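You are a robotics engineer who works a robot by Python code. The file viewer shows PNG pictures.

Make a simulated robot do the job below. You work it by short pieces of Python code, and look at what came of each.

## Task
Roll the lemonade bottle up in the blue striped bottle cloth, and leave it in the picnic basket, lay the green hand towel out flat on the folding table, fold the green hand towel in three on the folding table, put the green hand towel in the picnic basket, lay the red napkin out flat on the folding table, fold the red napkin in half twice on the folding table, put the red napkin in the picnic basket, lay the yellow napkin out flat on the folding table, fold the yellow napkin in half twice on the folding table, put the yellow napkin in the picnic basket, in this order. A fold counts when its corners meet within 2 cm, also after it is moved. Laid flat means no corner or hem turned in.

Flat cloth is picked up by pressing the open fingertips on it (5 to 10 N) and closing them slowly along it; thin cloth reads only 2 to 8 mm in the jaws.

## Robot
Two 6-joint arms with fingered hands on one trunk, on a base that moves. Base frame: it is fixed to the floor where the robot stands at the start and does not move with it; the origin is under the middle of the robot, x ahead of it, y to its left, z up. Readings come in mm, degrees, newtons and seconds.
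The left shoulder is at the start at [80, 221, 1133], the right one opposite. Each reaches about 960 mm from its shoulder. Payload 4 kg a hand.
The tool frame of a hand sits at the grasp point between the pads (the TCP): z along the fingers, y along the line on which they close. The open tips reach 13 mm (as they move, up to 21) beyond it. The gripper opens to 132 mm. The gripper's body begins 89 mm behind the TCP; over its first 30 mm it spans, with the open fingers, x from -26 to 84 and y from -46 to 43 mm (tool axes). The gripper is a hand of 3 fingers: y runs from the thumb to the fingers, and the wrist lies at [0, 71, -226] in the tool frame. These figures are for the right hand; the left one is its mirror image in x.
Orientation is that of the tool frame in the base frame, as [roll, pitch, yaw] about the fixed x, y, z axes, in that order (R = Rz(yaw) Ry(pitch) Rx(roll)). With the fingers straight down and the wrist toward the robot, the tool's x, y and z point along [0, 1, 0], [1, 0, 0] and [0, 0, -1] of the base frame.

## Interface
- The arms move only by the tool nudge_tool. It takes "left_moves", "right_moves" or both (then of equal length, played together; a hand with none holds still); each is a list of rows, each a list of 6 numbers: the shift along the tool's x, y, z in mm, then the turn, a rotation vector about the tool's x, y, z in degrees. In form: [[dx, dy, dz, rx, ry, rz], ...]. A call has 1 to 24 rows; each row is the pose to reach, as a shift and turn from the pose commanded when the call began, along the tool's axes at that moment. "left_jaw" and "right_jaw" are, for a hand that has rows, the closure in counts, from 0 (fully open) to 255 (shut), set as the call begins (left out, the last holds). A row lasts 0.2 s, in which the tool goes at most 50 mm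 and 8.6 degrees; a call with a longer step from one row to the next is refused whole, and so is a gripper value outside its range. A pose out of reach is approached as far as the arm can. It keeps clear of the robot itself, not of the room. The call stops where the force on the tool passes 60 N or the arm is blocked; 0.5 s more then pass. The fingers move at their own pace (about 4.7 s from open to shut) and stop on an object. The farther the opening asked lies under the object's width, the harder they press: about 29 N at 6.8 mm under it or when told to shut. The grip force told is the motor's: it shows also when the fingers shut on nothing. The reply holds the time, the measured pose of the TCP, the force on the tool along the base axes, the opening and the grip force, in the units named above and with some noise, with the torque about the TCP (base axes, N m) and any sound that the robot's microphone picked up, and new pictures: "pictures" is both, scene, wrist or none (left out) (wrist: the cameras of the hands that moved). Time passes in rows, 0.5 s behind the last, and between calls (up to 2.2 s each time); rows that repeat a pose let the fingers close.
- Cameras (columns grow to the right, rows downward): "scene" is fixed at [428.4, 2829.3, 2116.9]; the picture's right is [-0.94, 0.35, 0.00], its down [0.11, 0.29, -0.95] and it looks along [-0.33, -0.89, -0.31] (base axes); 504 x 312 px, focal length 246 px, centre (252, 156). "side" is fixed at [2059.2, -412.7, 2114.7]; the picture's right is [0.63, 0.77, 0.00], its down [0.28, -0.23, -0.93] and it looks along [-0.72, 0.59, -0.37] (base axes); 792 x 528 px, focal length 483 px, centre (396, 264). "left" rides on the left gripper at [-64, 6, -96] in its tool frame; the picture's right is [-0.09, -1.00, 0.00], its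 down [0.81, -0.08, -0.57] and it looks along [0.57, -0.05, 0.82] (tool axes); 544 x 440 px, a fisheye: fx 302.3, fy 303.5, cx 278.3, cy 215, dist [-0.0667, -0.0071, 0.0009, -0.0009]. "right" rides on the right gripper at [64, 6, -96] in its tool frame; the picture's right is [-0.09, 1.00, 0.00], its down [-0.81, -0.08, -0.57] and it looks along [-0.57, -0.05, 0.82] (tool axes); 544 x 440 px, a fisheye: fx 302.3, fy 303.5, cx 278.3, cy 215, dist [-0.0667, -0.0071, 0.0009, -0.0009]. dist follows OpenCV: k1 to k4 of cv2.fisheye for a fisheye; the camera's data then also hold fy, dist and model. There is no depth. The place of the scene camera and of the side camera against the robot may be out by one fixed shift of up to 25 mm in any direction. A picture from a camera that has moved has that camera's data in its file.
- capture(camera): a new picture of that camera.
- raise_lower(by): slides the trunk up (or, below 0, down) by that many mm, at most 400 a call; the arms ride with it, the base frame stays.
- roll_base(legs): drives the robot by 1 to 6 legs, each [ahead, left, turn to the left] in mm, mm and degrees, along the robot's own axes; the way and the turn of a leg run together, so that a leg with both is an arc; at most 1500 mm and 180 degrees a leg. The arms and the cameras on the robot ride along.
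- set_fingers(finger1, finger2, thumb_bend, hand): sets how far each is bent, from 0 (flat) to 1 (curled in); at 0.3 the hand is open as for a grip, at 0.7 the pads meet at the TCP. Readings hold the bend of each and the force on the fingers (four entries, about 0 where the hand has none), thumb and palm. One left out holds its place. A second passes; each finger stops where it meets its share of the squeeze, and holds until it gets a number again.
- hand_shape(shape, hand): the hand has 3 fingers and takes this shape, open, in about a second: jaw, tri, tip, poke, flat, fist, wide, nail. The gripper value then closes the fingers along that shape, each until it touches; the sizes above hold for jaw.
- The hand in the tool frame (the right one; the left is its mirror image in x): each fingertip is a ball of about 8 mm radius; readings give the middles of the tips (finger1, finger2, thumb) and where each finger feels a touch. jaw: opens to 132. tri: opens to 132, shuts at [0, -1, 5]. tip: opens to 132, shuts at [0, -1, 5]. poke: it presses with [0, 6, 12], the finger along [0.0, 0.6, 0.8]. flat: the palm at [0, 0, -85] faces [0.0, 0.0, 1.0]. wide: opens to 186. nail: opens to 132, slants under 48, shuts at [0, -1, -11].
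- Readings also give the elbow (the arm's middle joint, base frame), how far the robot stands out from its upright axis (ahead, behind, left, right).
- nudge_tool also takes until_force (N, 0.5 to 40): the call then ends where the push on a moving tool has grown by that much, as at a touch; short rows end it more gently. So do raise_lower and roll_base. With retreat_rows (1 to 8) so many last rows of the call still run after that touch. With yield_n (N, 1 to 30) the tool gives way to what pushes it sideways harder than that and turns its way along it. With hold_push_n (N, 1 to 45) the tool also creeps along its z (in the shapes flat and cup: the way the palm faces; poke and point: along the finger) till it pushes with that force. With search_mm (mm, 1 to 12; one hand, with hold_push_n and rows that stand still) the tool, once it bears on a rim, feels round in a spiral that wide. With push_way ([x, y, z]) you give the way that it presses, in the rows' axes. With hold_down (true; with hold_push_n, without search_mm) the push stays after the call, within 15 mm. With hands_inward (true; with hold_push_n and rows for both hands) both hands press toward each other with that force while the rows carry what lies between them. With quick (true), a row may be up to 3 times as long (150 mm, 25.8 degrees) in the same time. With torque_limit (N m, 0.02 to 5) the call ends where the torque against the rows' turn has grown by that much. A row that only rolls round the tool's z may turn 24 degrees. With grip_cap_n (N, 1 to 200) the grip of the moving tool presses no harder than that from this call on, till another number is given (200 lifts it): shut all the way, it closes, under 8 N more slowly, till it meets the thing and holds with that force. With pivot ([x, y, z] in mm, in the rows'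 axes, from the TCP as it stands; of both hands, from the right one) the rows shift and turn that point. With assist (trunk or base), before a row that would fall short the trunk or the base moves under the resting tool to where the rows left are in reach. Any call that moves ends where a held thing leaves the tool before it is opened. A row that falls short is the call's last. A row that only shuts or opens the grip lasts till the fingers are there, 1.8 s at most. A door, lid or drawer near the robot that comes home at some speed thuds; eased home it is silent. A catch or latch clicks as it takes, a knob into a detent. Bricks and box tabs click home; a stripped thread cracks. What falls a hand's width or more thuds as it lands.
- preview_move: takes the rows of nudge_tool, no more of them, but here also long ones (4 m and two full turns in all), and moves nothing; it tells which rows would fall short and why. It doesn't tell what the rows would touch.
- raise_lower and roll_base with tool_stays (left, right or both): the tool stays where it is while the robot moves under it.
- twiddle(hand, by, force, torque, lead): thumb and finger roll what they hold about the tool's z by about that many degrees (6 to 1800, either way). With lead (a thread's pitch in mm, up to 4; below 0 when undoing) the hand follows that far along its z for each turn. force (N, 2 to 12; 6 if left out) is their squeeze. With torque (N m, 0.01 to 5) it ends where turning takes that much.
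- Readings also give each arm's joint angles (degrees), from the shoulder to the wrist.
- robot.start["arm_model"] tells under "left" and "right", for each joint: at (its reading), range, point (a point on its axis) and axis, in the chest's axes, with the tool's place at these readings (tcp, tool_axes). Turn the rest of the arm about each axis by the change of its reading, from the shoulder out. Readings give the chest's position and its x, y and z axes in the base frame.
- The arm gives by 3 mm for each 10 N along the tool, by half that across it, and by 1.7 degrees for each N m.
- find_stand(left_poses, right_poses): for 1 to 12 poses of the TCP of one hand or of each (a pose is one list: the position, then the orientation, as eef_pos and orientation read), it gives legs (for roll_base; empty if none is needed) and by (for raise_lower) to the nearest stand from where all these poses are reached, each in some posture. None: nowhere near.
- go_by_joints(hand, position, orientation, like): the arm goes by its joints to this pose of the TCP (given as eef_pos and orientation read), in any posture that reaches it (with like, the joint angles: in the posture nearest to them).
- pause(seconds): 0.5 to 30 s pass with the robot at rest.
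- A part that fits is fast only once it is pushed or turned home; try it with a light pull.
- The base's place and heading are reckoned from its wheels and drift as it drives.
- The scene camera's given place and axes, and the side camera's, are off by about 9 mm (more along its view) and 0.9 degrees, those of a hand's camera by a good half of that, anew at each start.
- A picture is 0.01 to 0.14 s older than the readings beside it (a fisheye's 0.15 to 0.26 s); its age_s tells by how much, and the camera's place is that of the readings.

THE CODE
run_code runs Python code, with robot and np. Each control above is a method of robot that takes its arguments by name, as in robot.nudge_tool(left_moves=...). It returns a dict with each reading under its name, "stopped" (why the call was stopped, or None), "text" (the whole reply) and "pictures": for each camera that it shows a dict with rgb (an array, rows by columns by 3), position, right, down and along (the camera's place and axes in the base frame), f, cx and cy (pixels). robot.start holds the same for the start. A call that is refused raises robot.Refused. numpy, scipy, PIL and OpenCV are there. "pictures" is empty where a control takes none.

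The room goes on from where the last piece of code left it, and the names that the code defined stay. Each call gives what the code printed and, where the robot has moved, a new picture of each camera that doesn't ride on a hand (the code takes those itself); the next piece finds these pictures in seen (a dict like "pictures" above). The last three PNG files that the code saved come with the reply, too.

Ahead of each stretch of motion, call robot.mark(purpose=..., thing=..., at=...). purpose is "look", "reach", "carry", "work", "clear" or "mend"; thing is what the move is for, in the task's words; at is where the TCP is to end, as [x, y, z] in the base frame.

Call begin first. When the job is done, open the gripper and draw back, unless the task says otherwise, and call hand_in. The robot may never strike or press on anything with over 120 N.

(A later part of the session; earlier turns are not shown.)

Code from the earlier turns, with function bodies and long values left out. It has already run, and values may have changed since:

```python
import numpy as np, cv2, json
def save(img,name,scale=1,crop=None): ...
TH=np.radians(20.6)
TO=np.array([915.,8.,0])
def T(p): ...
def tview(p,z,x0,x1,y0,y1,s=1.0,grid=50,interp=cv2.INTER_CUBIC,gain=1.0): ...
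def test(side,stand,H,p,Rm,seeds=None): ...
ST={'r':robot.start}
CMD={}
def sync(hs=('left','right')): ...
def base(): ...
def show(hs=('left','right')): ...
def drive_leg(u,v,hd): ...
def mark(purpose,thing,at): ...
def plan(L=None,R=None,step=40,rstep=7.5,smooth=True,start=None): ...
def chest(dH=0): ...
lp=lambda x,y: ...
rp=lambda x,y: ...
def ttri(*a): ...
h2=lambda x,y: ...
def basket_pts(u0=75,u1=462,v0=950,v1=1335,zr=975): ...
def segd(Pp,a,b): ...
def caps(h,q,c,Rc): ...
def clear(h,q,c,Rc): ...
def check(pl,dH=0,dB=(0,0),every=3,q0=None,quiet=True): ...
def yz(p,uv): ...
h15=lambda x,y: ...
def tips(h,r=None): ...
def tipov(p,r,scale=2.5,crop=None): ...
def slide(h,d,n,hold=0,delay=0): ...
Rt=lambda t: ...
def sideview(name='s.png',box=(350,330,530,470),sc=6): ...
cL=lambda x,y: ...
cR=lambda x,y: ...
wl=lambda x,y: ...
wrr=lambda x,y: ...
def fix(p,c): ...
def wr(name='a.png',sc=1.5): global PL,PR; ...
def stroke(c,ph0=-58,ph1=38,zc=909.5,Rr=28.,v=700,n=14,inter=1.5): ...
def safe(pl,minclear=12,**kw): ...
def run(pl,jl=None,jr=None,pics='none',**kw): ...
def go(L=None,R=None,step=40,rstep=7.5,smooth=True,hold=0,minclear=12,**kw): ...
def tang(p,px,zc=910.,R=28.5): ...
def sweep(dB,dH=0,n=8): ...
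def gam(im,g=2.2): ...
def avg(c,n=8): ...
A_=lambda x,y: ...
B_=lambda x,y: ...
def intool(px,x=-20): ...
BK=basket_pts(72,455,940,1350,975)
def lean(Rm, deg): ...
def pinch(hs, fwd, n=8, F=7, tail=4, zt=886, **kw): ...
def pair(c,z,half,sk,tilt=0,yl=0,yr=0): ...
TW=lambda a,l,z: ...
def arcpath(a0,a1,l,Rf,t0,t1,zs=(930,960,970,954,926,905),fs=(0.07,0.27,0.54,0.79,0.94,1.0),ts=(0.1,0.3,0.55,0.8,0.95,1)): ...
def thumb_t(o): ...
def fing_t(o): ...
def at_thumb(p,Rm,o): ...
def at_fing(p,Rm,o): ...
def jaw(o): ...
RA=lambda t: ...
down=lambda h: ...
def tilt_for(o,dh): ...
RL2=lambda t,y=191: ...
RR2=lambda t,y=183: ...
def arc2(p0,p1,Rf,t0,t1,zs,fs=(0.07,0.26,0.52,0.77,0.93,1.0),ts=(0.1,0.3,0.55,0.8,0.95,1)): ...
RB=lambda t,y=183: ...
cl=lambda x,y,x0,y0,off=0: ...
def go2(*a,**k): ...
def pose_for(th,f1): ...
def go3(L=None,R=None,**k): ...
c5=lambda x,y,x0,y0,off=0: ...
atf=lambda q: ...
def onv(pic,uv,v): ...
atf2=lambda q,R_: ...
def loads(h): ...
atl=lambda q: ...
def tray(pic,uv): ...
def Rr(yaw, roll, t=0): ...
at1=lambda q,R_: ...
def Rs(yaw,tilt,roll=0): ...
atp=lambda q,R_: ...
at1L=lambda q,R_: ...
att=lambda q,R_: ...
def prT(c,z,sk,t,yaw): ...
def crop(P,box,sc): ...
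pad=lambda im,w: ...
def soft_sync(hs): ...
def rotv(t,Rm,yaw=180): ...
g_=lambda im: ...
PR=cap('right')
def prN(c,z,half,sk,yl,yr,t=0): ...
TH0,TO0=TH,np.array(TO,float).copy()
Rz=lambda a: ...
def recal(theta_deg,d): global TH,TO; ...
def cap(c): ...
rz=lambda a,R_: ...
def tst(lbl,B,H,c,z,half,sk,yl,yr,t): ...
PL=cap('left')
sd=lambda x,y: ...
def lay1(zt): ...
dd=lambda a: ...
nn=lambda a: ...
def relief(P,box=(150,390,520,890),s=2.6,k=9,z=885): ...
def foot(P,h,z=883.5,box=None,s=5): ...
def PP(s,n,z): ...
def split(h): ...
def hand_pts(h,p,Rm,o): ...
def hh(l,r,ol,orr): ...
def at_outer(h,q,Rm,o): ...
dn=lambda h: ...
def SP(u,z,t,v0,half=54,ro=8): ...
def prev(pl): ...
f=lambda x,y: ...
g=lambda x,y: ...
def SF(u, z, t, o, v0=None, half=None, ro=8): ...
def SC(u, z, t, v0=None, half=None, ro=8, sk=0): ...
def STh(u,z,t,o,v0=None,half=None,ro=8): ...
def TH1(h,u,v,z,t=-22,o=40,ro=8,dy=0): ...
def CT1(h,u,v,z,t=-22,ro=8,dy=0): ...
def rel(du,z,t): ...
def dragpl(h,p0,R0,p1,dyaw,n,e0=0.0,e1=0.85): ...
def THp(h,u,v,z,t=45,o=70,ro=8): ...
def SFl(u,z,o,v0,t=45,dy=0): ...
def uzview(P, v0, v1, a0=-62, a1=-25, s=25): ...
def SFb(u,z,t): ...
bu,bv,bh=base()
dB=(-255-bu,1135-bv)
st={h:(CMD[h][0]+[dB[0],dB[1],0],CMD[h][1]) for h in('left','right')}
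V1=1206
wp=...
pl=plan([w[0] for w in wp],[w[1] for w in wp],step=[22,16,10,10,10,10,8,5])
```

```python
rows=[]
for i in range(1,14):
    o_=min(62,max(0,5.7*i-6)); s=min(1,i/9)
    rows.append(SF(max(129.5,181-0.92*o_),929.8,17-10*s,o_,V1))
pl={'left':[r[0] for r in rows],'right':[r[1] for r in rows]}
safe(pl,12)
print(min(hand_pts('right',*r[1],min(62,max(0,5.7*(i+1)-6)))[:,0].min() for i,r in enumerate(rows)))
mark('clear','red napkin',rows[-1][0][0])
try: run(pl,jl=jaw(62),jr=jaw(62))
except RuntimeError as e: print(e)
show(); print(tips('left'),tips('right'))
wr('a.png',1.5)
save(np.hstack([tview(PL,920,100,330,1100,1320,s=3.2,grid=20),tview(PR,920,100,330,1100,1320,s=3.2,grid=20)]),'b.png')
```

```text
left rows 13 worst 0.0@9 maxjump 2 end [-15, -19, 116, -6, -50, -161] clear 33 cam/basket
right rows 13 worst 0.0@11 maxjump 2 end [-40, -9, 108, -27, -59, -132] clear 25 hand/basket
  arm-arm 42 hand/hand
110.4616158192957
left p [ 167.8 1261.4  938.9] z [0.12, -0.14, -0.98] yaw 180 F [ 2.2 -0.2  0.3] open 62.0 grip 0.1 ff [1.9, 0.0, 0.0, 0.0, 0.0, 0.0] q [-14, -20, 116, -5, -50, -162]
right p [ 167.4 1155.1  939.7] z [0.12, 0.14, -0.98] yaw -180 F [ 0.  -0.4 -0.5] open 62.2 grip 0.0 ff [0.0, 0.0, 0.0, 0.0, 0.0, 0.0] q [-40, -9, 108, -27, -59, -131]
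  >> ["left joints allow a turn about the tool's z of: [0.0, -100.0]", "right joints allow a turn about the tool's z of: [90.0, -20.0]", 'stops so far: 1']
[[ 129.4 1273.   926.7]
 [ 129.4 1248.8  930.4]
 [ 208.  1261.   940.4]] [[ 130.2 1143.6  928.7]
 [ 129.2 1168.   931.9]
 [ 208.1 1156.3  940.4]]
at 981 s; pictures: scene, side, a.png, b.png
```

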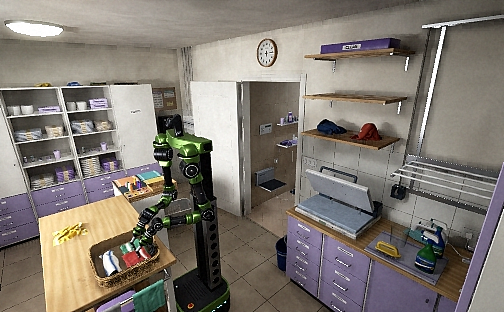

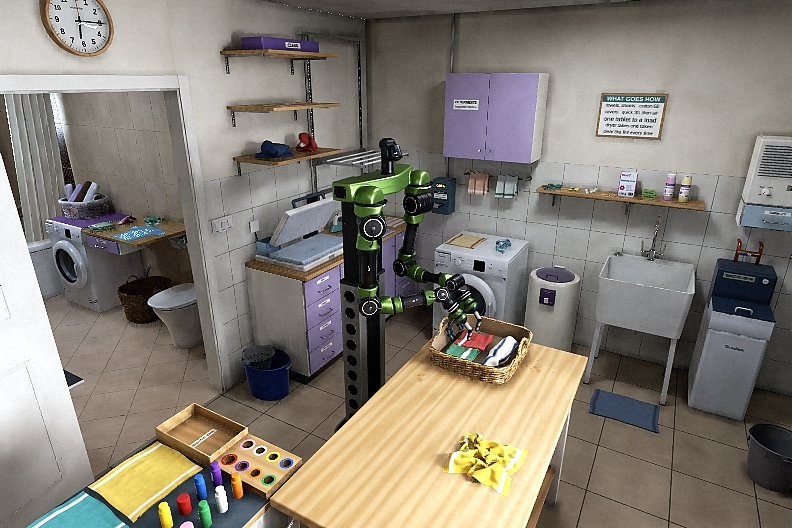

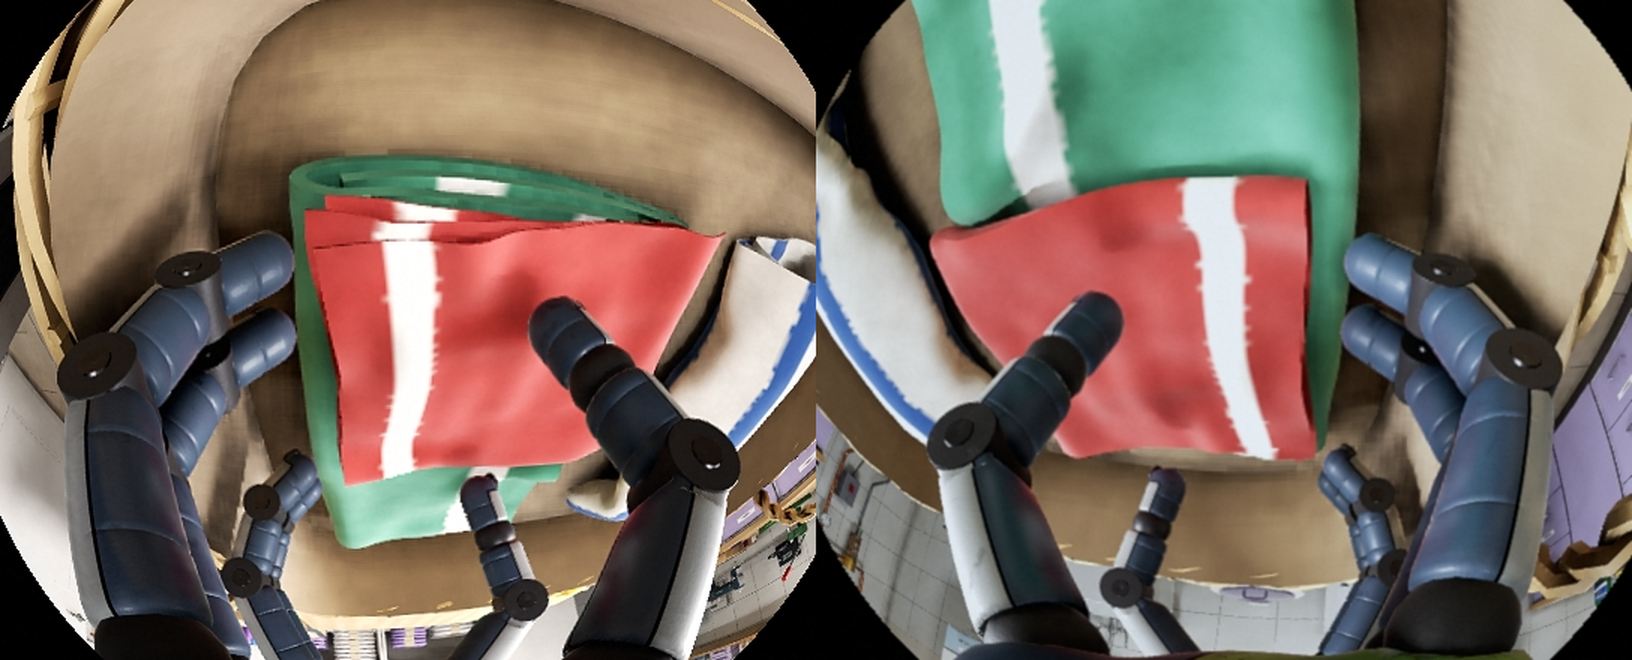

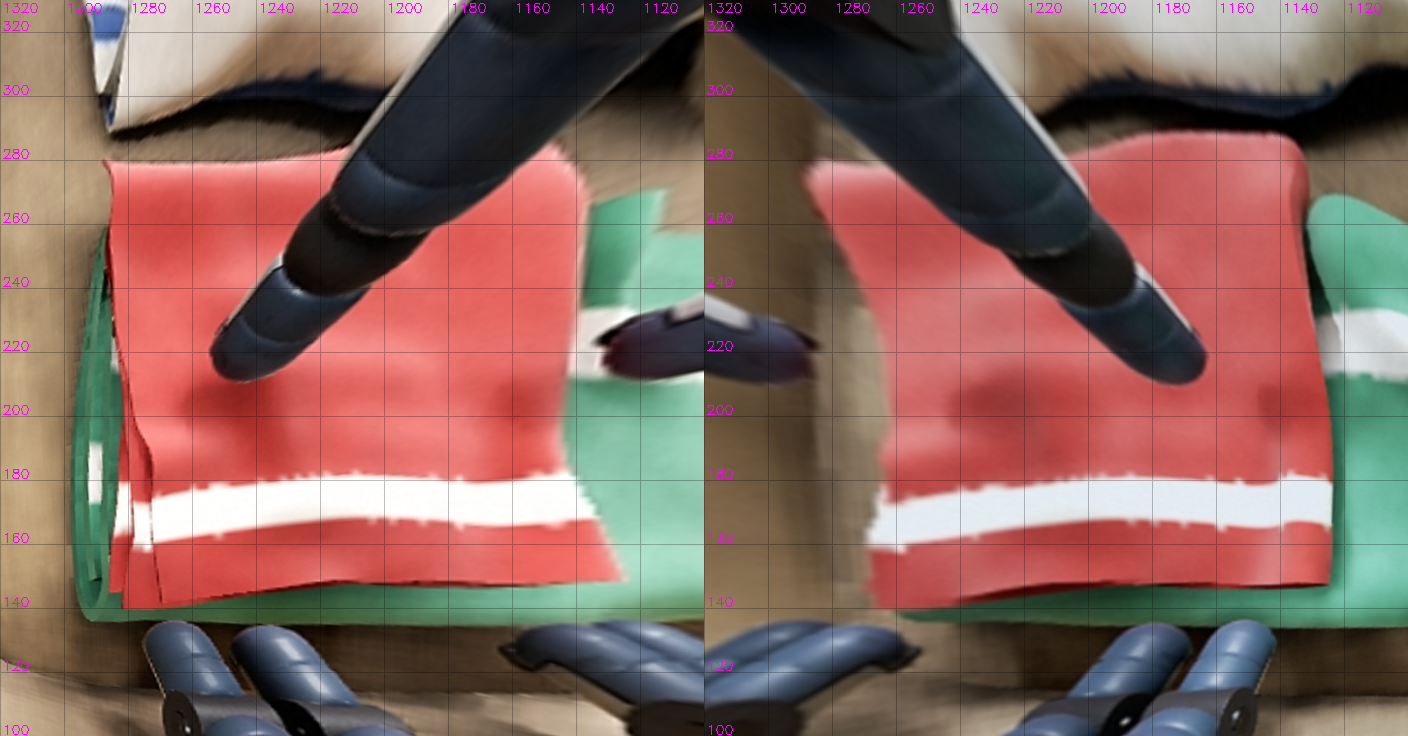

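```python
wp=[SF(131.5,945,7,62,V1),SF(142,1000,4,62,V1),SF(175,1065,0,62,1190,60)]
mark('clear','red napkin',wp[-1][0][0])
go([w[0] for w in wp[:2]],[w[1] for w in wp[:2]],step=[8,22])
wr('a.png',1.5); Q1,Q2=PL,PR
go([wp[2][0]],[wp[2][1]],step=30)
show()
save(np.hstack([tview(Q1,921,100,330,1100,1320,s=3.2,grid=20),tview(Q2,921,100,330,1100,1320,s=3.2,grid=20)]),'b.png')
save(g_(crop(Q1,(150,40,290,140),8)),'c.png')
```

```text
left rows 5 worst 0.0@4 maxjump 6 end [-13, -14, 125, -4, -66, -164] clear 44 cam/basket
right rows 5 worst 0.0@0 maxjump 5 end [-37, -4, 115, -21, -71, -140] clear 35 hand/basket
  arm-arm 42 hand/hand
left rows 3 worst 0.0@1 maxjump 6 end [-13, -3, 126, -2, -82, -165] clear 129 cam/basket
right rows 3 worst 0.0@1 maxjump 4 end [-30, 3, 119, -13, -84, -150] clear 117 hand/basket
  arm-arm 47 hand/hand
left p [ 213.1 1252.5 1070.2] z [0.0, -0.14, -0.99] yaw 180 F [-0.6  0.8 -0.2] open 62.3 grip 0.2 ff [0.0, 0.0, 0.0, 0.1, 0.0, 0.0] q [-12, -3, 126, -2, -82, -165]
right p [ 212.6 1131.2 1070.8] z [-0.0, 0.14, -0.99] yaw -180 F [ 0.3 -0.2 -0.4] open 62.2 grip 0.1 ff [0.0, 0.1, 0.1, 0.1, 0.0, 0.0] q [-30, 3, 119, -14, -84, -150]
  >> ["left joints allow a turn about the tool's z of: [0.0, -70.0]", "right joints allow a turn about the tool's z of: [60.0, -20.0]", 'stops so far: 1']
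at 984 s; pictures: scene, side, a.png, b.png, c.png
```

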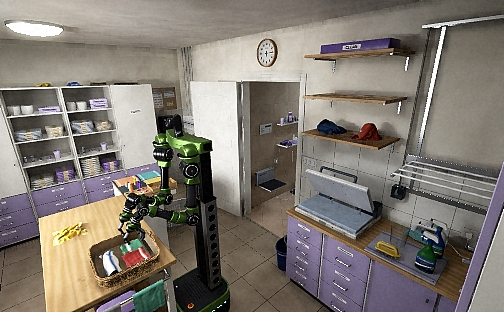

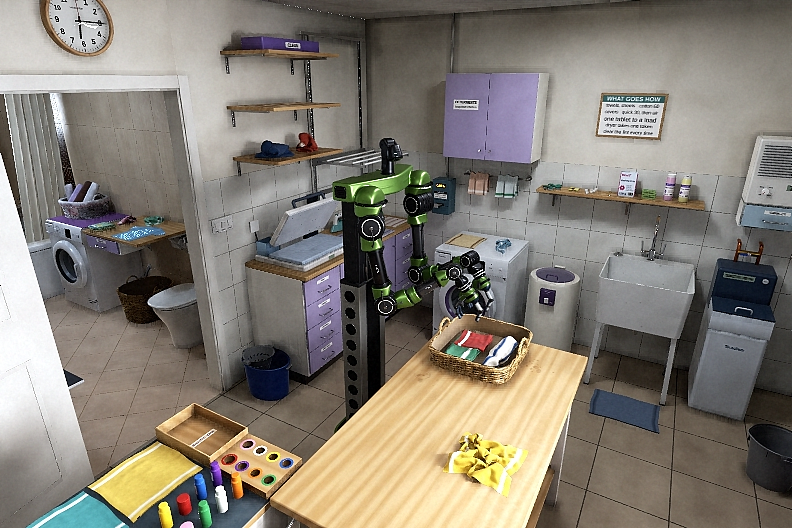

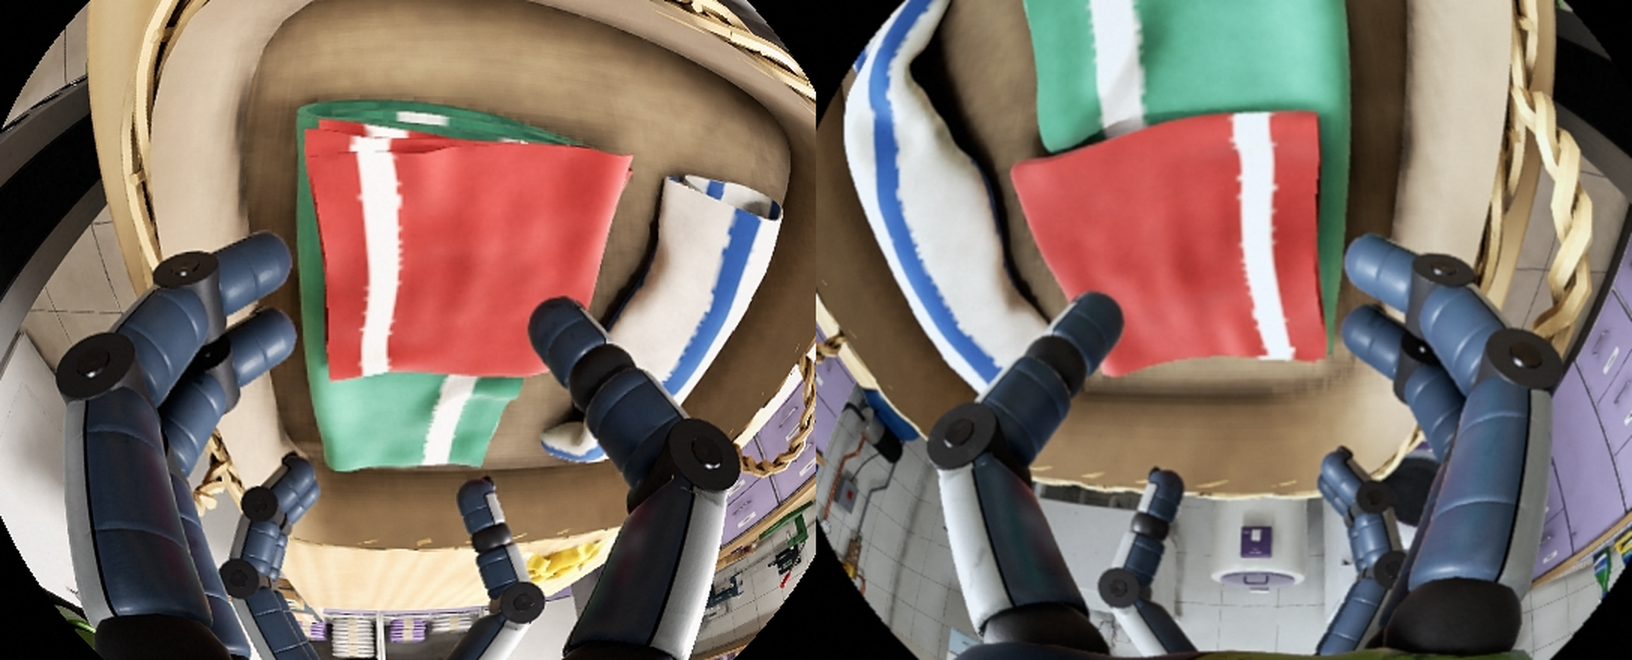

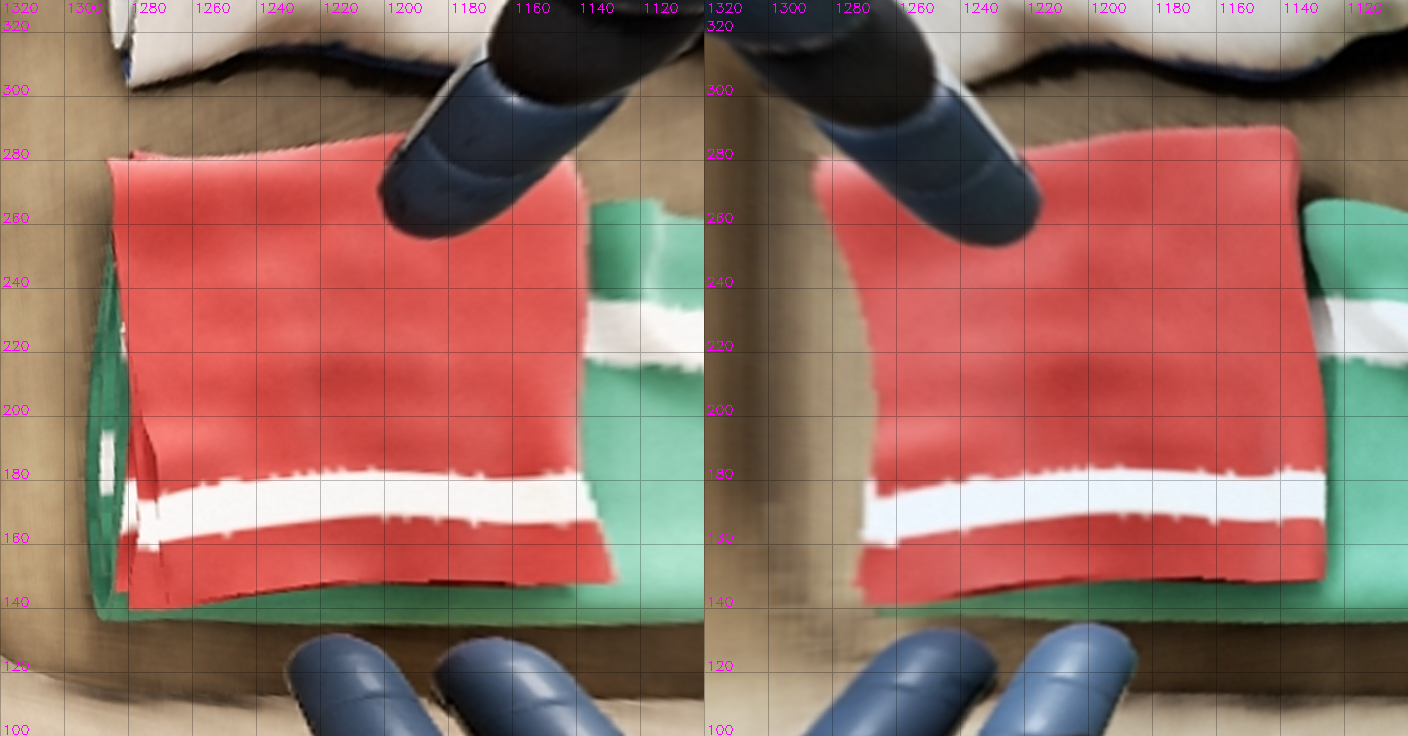

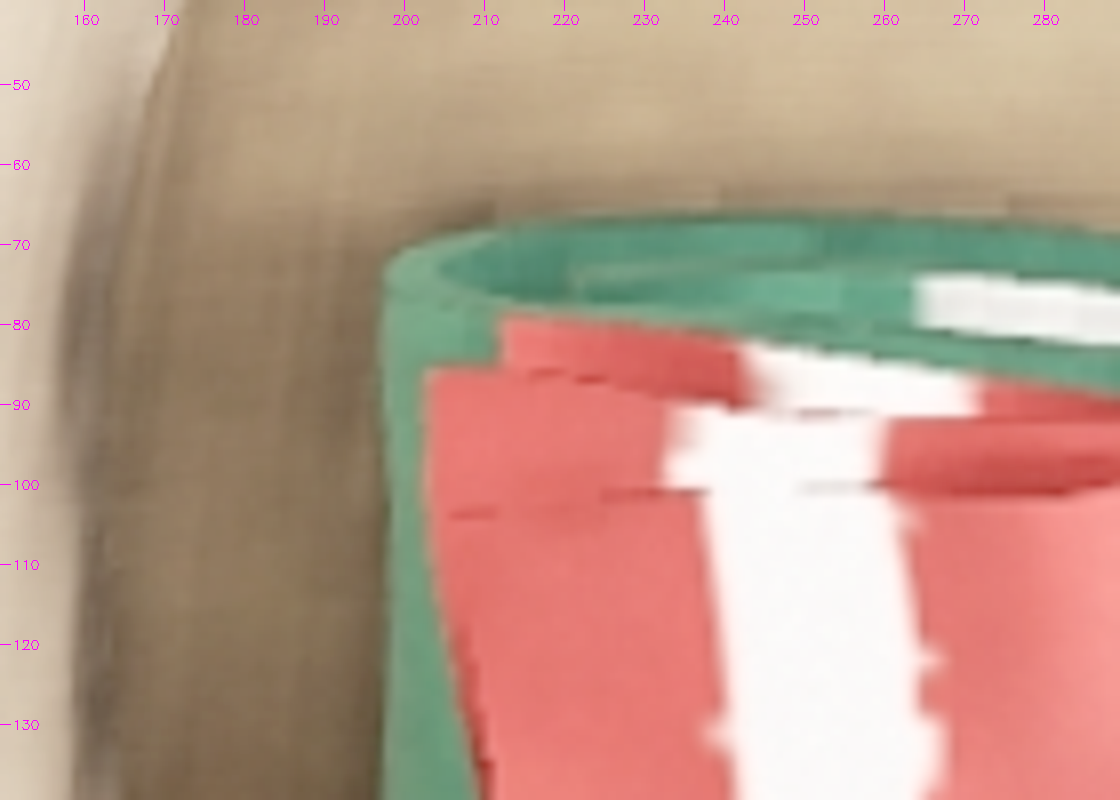

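```python
bu,bv,bh=base(); print(sweep((-245-bu,570-bv)))
mark('reach','yellow napkin',(226,690,1070))
ST['r']=robot.roll_base(legs=[drive_leg(-245,570,0)]); sync()
show(); print(base())
wr('a.png',1.5)
S=cap('side'); S['rgb']=avg('side')
save(np.hstack([tview(S,886,360,720,330,690,s=2),tview(PL,886,360,720,330,690,s=2)]),'b.png')
```

```text
(np.float64(152.85507134579257), 'left fore/basket')
left p [ 225.   693.8 1069.6] z [0.0, -0.15, -0.99] yaw -180 F [-0.2  0.5  0.9] open 62.3 grip 0.2 ff [0.1, 0.0, 0.1, 0.0, 0.0, 0.1] q [-12, -3, 126, -2, -82, -165]
right p [ 225.3  572.7 1070.4] z [-0.0, 0.13, -0.99] yaw -179 F [-0.3 -0.2 -0.1] open 62.2 grip 0.1 ff [0.0, 0.1, 0.0, 0.1, 0.1, 0.0] q [-30, 3, 119, -14, -84, -150]
  >> ['stops so far: 1']
(np.float64(-246.75406182320503), np.float64(568.0154021601466), np.float64(0.6199999999999974))
at 988 s; pictures: scene, side, a.png, b.png
```

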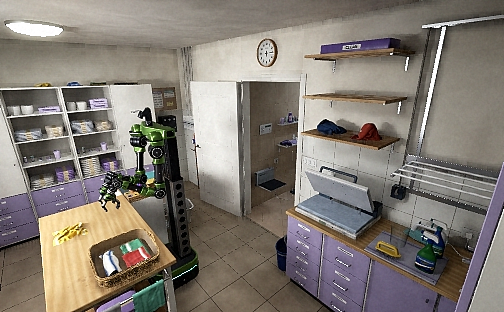

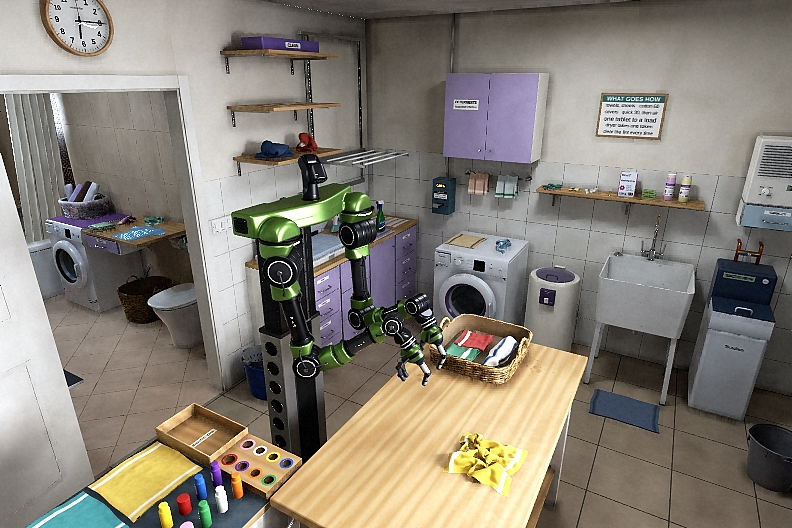

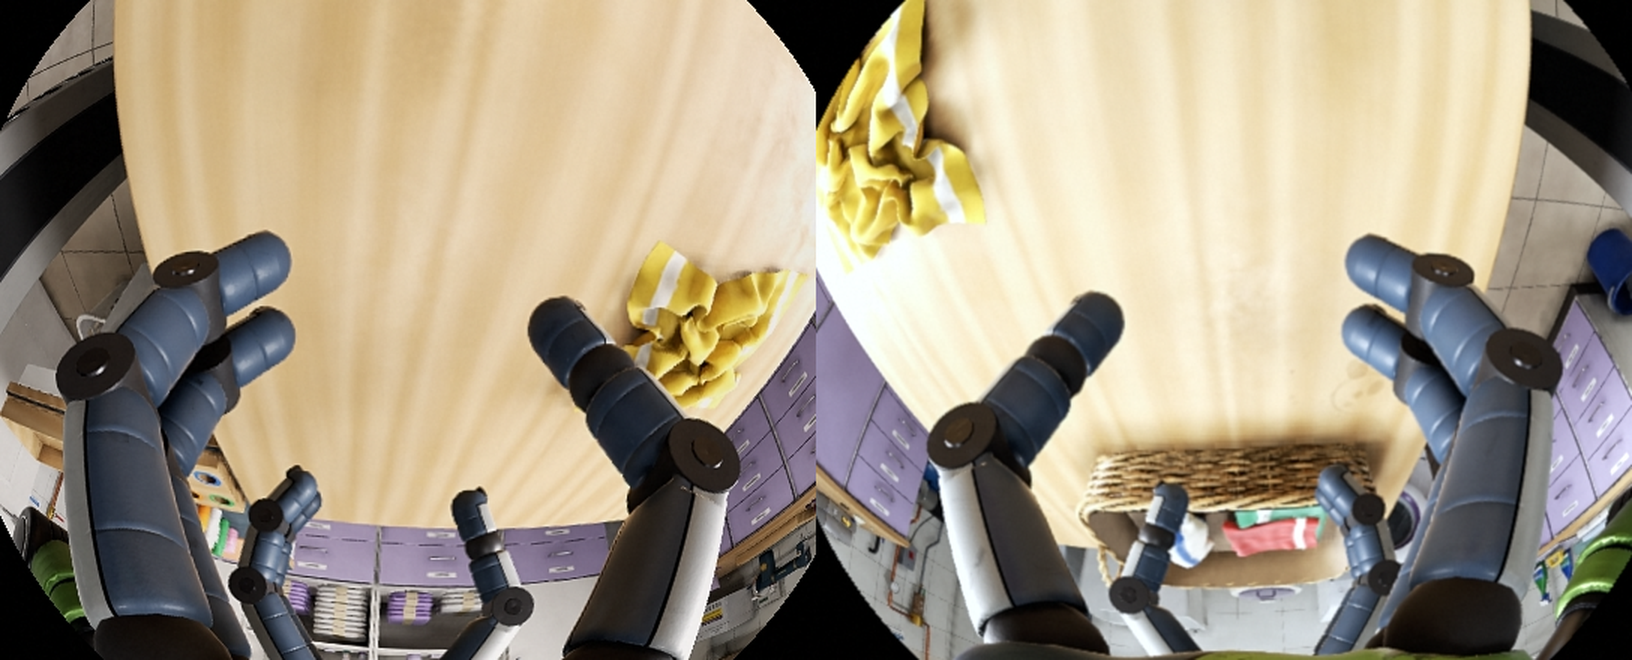

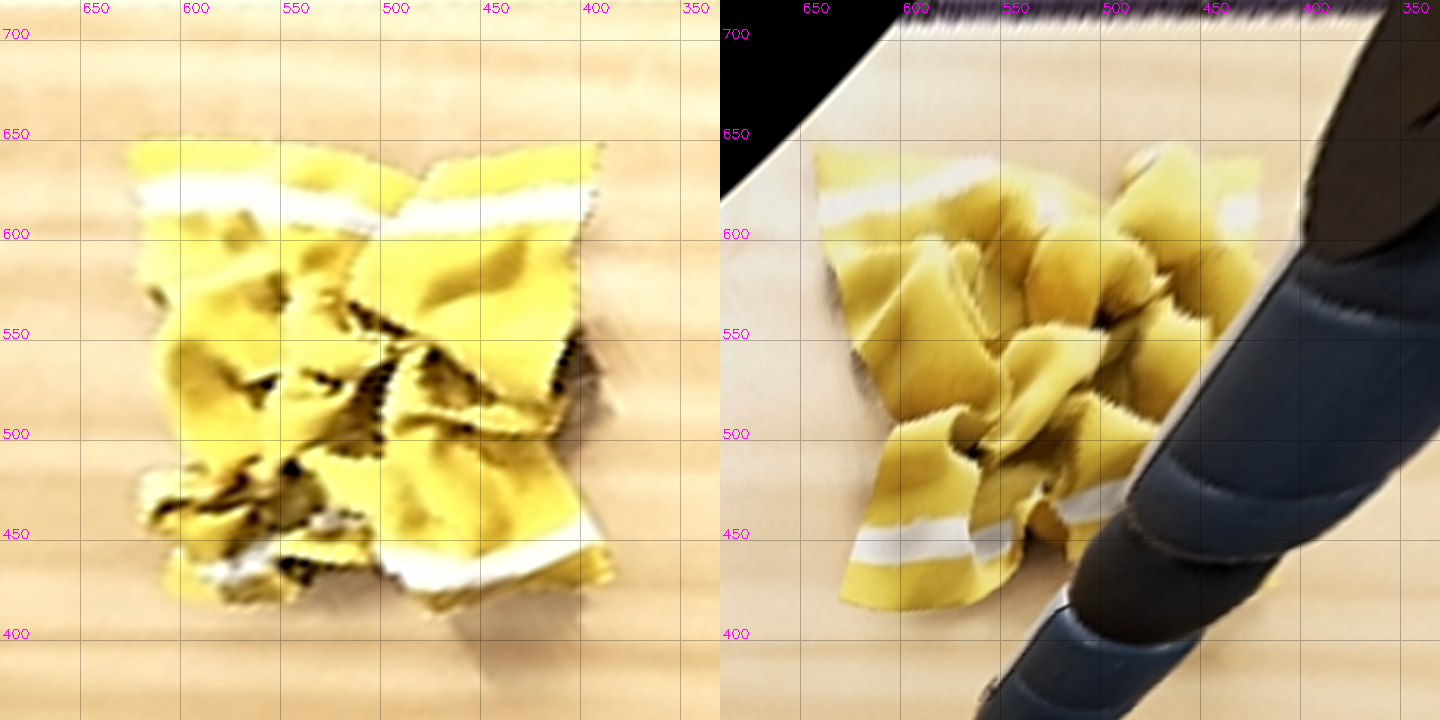

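```python
print(TH,TH0,TO,TO0)
PL['rgb']=avg('left'); PR['rgb']=avg('right')
save(np.vstack([tview(PL,882,-40,60,380,900,s=2.6,grid=20),tview(PR,882,-40,60,380,900,s=2.6,grid=20),tview(PL,882,680,780,200,720,s=2.6,grid=20)]),'a.png')
save(np.hstack([tview(PR,886,360,720,330,690,s=2),tview(PL,886,360,720,330,690,s=2)]),'b.png')
print(ttri((PL,f(659,241)),(PR,g(987,223))))
```

```text
0.40631264986427995 0.3595378259108319 [952.3  21.9   0. ] [915.   8.   0.]
(array([422.6, 628.8, 883.1]), array([0.2, 0.2]))
at 988 s; pictures: a.png, b.png
```

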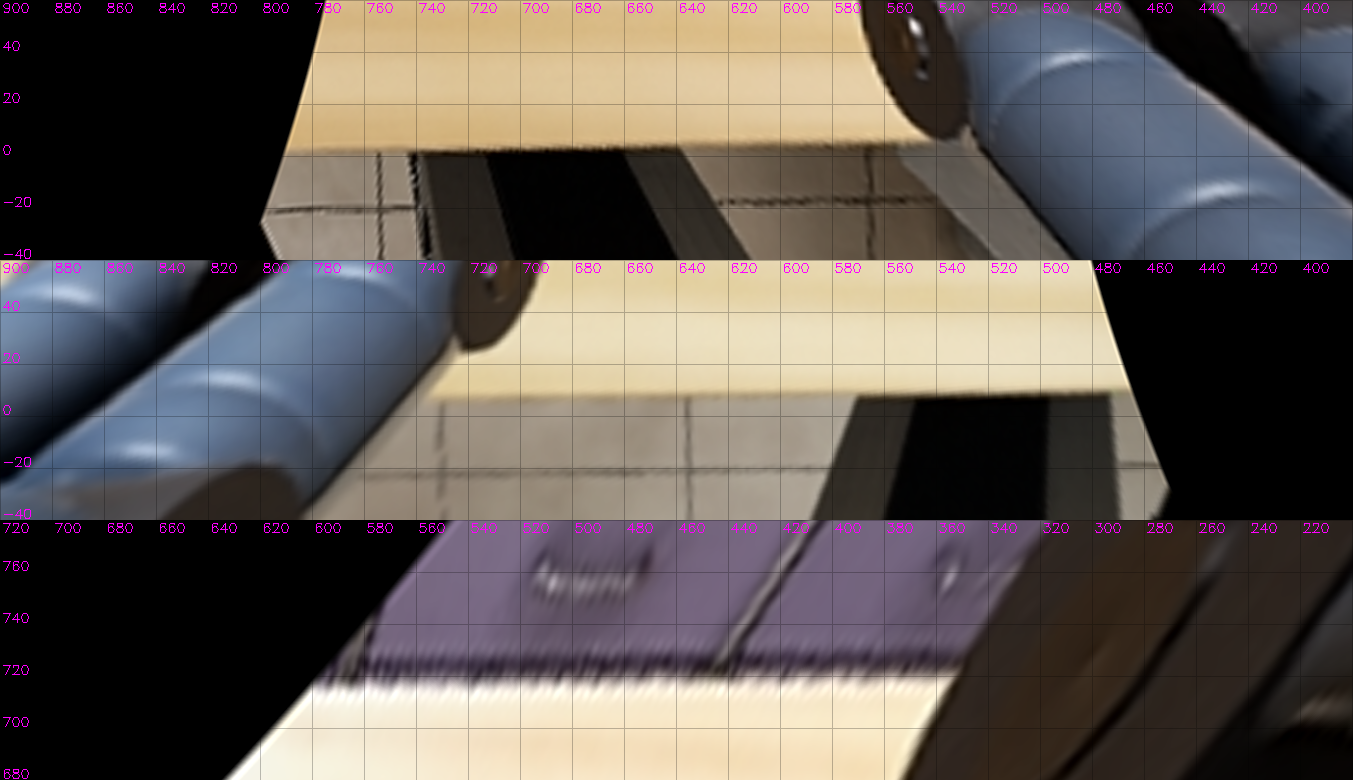

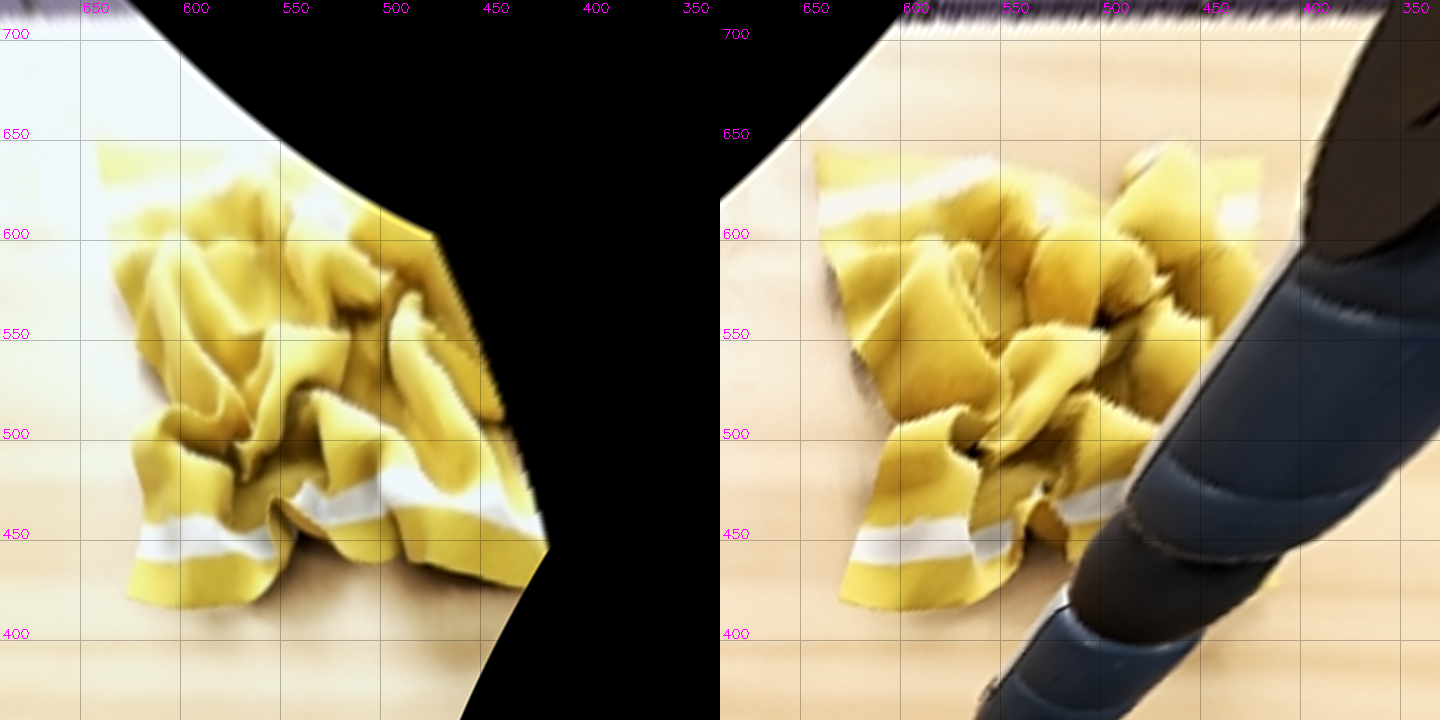

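```python
recal(0.65,(-6.8,-12)); print(base(),chest()[0])
print(ttri((PL,f(659,241)),(PR,g(987,223))))
RL=Rr(180,-4); RR=Rr(180,4)
for H in (1515,1475,1440):
    print(H,test('left',(-243,556),H,np.array([445,590,896.]),RL),test('right',(-243,556),H,np.array([455,420,896.]),Rz(np.radians(-12))@RR))
    print(H,test('left',(-243,556),H,np.array([445,590,896.]),rotv(12,RL)),test('right',(-243,556),H,np.array([455,420,896.]),rotv(12,Rz(np.radians(-12))@RR)))
```

```text
(np.float64(-247.0943911555519), np.float64(558.7781265050245), np.float64(-0.03000000000000469)) [-242.4  562.2 1515.1]
(array([423. , 612. , 883.1]), array([0.2, 0.2]))
1515 [-18, 33, 46, -13, -40, -154] e=0 elbow=[  61.  705. 1222.] [-9, 30, 51, -15, -43, -150] e=0 elbow=[  54.  369. 1211.]
1515 [-19, 25, 57, -23, -32, -146] e=0 elbow=[  15.  715. 1190.] [-9, 22, 61, -22, -34, -144] e=0 elbow=[   7.  364. 1182.]
1475 [-18, 31, 56, -11, -49, -157] e=0 elbow=[  50.  709. 1174.] [-9, 28, 61, -13, -51, -153] e=0 elbow=[  45.  368. 1164.]
1475 [-19, 23, 66, -19, -39, -151] e=0 elbow=[   7.  718. 1145.] [-9, 20, 70, -19, -41, -148] e=0 elbow=[  -0.  363. 1138.]
1440 [-18, 30, 63, -10, -55, -158] e=0 elbow=[  47.  710. 1136.] [-9, 28, 67, -12, -57, -155] e=0 elbow=[  43.  367. 1127.]
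1440 [-19, 22, 73, -17, -45, -153] e=0 elbow=[   4.  719. 1109.] [-9, 20, 76, -17, -46, -151] e=0 elbow=[  -2.  363. 1102.]
at 988 s; pictures: none, as the robot has not moved
```

```python
RL=Rr(180,-4); RR=Rz(np.radians(-8))@Rr(180,4)
mark('reach','yellow napkin',(442,592,950))
go([((340,640,1020),Rr(180,-6)),((436,595,955),RL)],[((340,480,1020),Rz(np.radians(-6))@Rr(180,6)),((440,415,960),RR)],step=[35,28],jl=jaw(16),jr=jaw(16),hold=1)
show(); wr('a.png',1.5)
save(np.hstack([tview(PL,885,390,530,500,650,s=4.6,grid=20),tview(PR,885,390,530,360,510,s=4.6,grid=20)]),'b.png')
```

```text
left rows 10 worst 0.0@8 maxjump 8 end [-18, 29, 63, -11, -53, -157] clear 140 hand/table
right rows 10 worst 0.0@0 maxjump 7 end [-7, 25, 70, -8, -56, -161] clear 145 hand/table
  arm-arm 66 hand/hand
left p [435.5 593.6 954.9] z [-0.0, -0.07, -1.0] yaw 180 F [0.2 0.5 0.5] open 15.6 grip 0.0 ff [0.0, 0.1, 0.0, 0.0, 0.1, 0.0] q [-18, 28, 65, -10, -54, -158]
right p [440.7 414.5 959.3] z [0.01, 0.07, -1.0] yaw 172 F [ 0.4 -0.2 -0.2] open 16.0 grip 0.1 ff [0.0, 0.1, 0.1, 0.0, 0.1, 0.0] q [-8, 25, 71, -8, -56, -161]
  >> ["left joints allow a turn about the tool's z of: [10.0, -80.0]", "right joints allow a turn about the tool's z of: [100.0, 0.0]", 'stops so far: 1']
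at 991 s; pictures: scene, side, a.png, b.png
```

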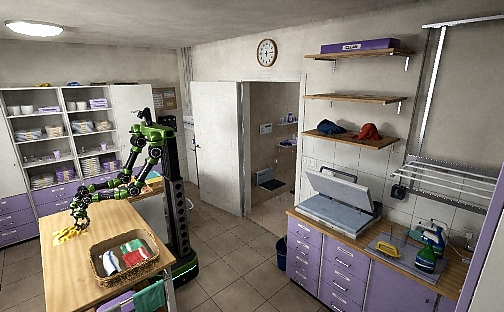

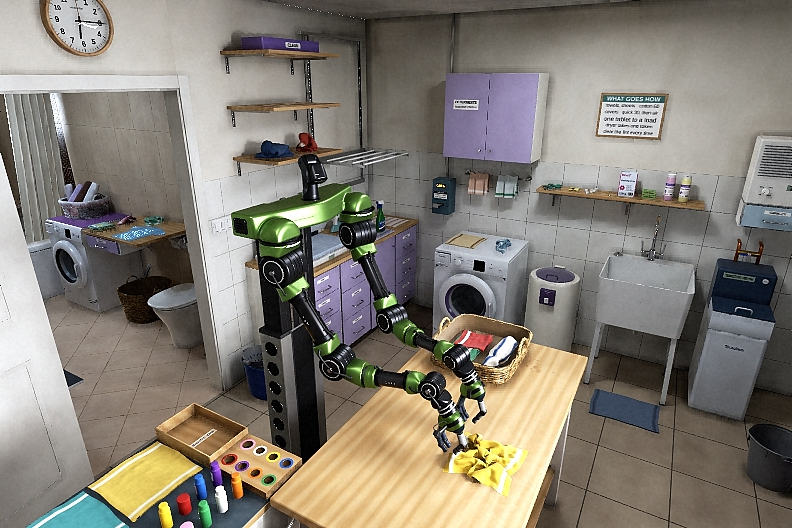

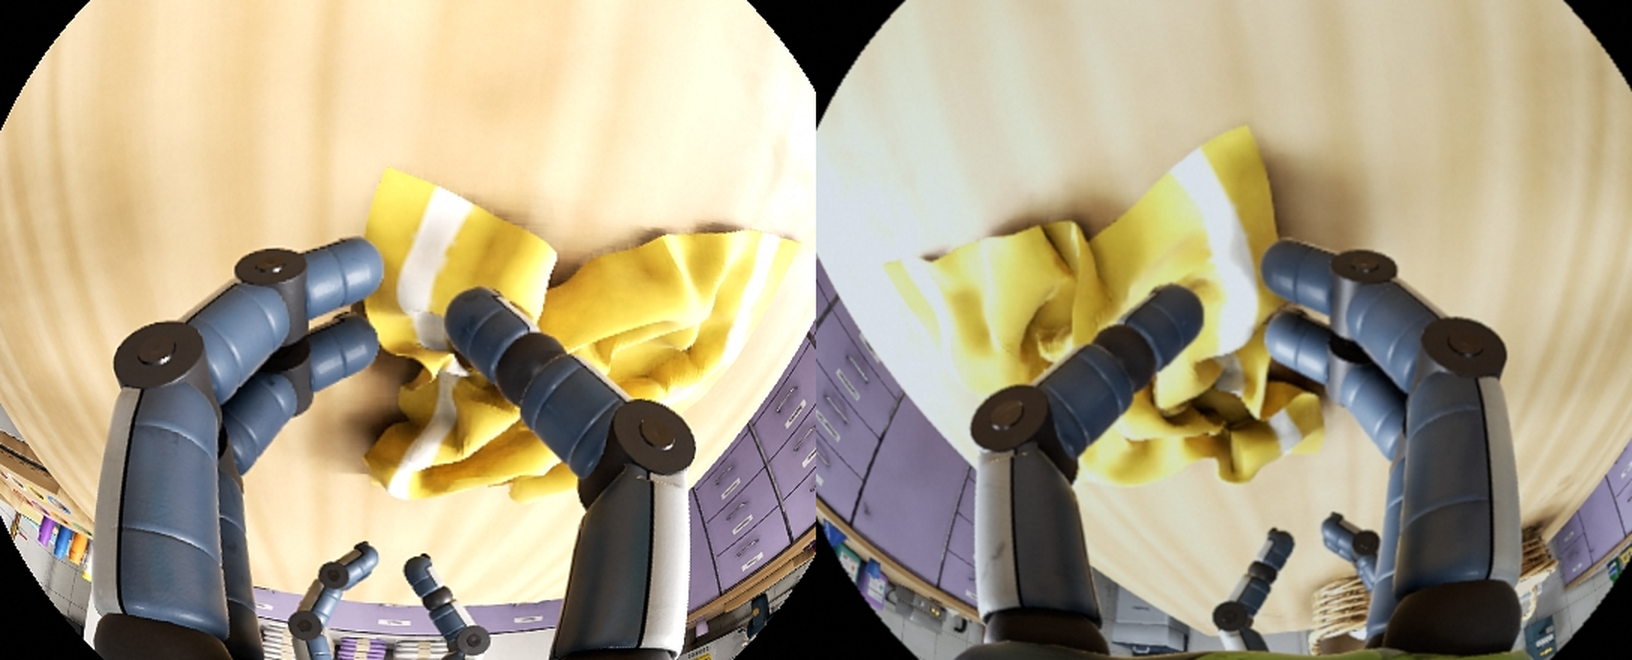

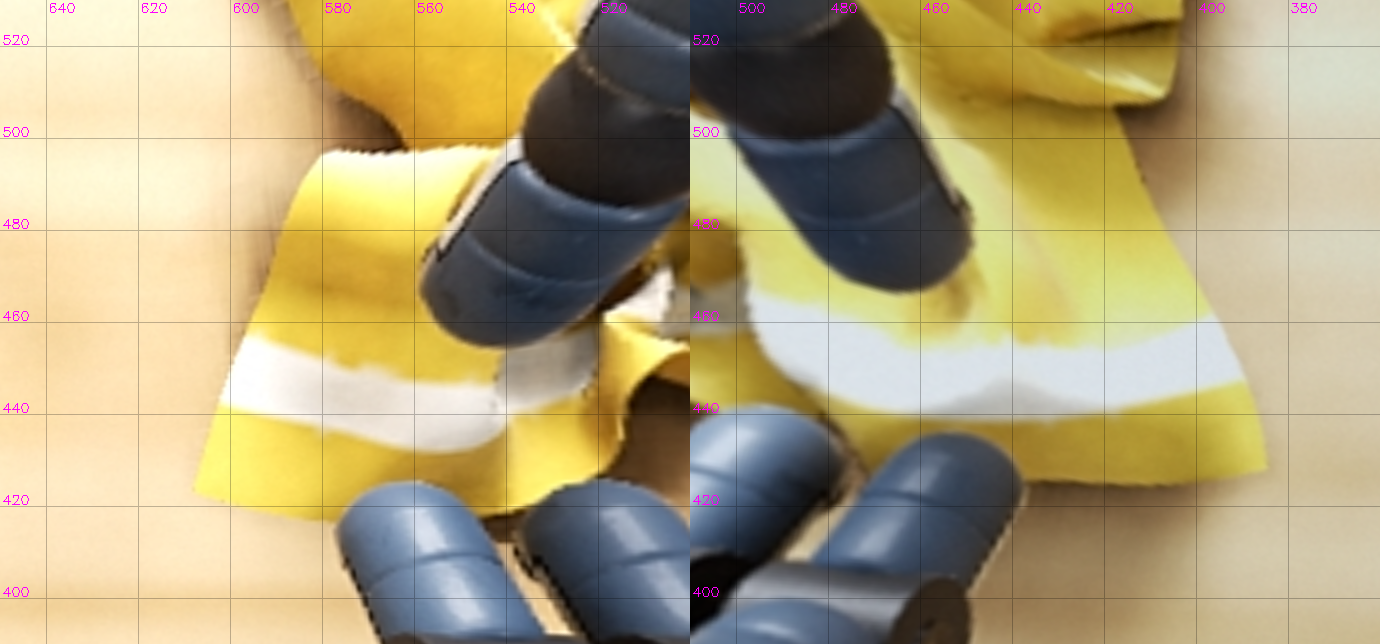

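```python
RL=Rz(np.radians(-3))@Rr(180,-3); RR=Rz(np.radians(-3))@Rr(180,3)
mark('reach','yellow napkin',(446,581,896))
go([((446,581,906),RL)],[((453,414,906),RR)],step=14,minclear=-14)
run(plan([((446,581,892),RL)],[((453,414,892),RR)],step=3),until_force=3)
show(); print(tips('left'),tips('right'))
wr('a.png',1.5)
save(np.hstack([foot(PL,'left',884,(400,510,530,640),6),foot(PR,'right',884,(400,510,360,470),6)]),'b.png')
```

```text
left rows 4 worst 0.0@2 maxjump 5 end [-19, 33, 48, -12, -42, -157] clear 91 hand/table
right rows 4 worst 0.0@0 maxjump 4 end [-7, 29, 56, -6, -44, -166] clear 91 hand/table
  arm-arm 71 fore/fore
STOPPED stopped in row 5 (right hand): the force on the tool changed by as much as was asked; the commanded pose now lies on the row's line, as far along as the tool got
left p [446.2 580.5 895.5] z [-0.01, -0.05, -1.0] yaw 177 F [-0.3  0.5  2. ] open 15.7 grip 0.1 ff [0.1, 0.1, 0.0, 0.0, 0.0, 0.1] q [-19, 34, 46, -13, -41, -156]
right p [454.8 413.  896. ] z [0.01, 0.05, -1.0] yaw 177 F [-0.8 -0.2  0.8] open 16.1 grip 0.1 ff [0.0, 0.1, 0.0, 0.0, 0.0, 0.0] q [-7, 29, 54, -6, -42, -166]
  >> ["left joints allow a turn about the tool's z of: [10.0, -40.0]", "right joints allow a turn about the tool's z of: [60.0, 0.0]", 'stops so far: 1', "stopped in row 5 (right hand): the force on the tool changed by as much as was asked; the commanded pose now lies on the row's line, as far along as the tool got"]
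[[431.2 593.5 890.4]
 [430.1 569.1 891.7]
 [462.8 580.  891.8]] [[438.3 401.7 890.5]
 [439.4 425.5 892.3]
 [472.  412.5 891.9]]
at 994 s; pictures: scene, side, a.png, b.png
```

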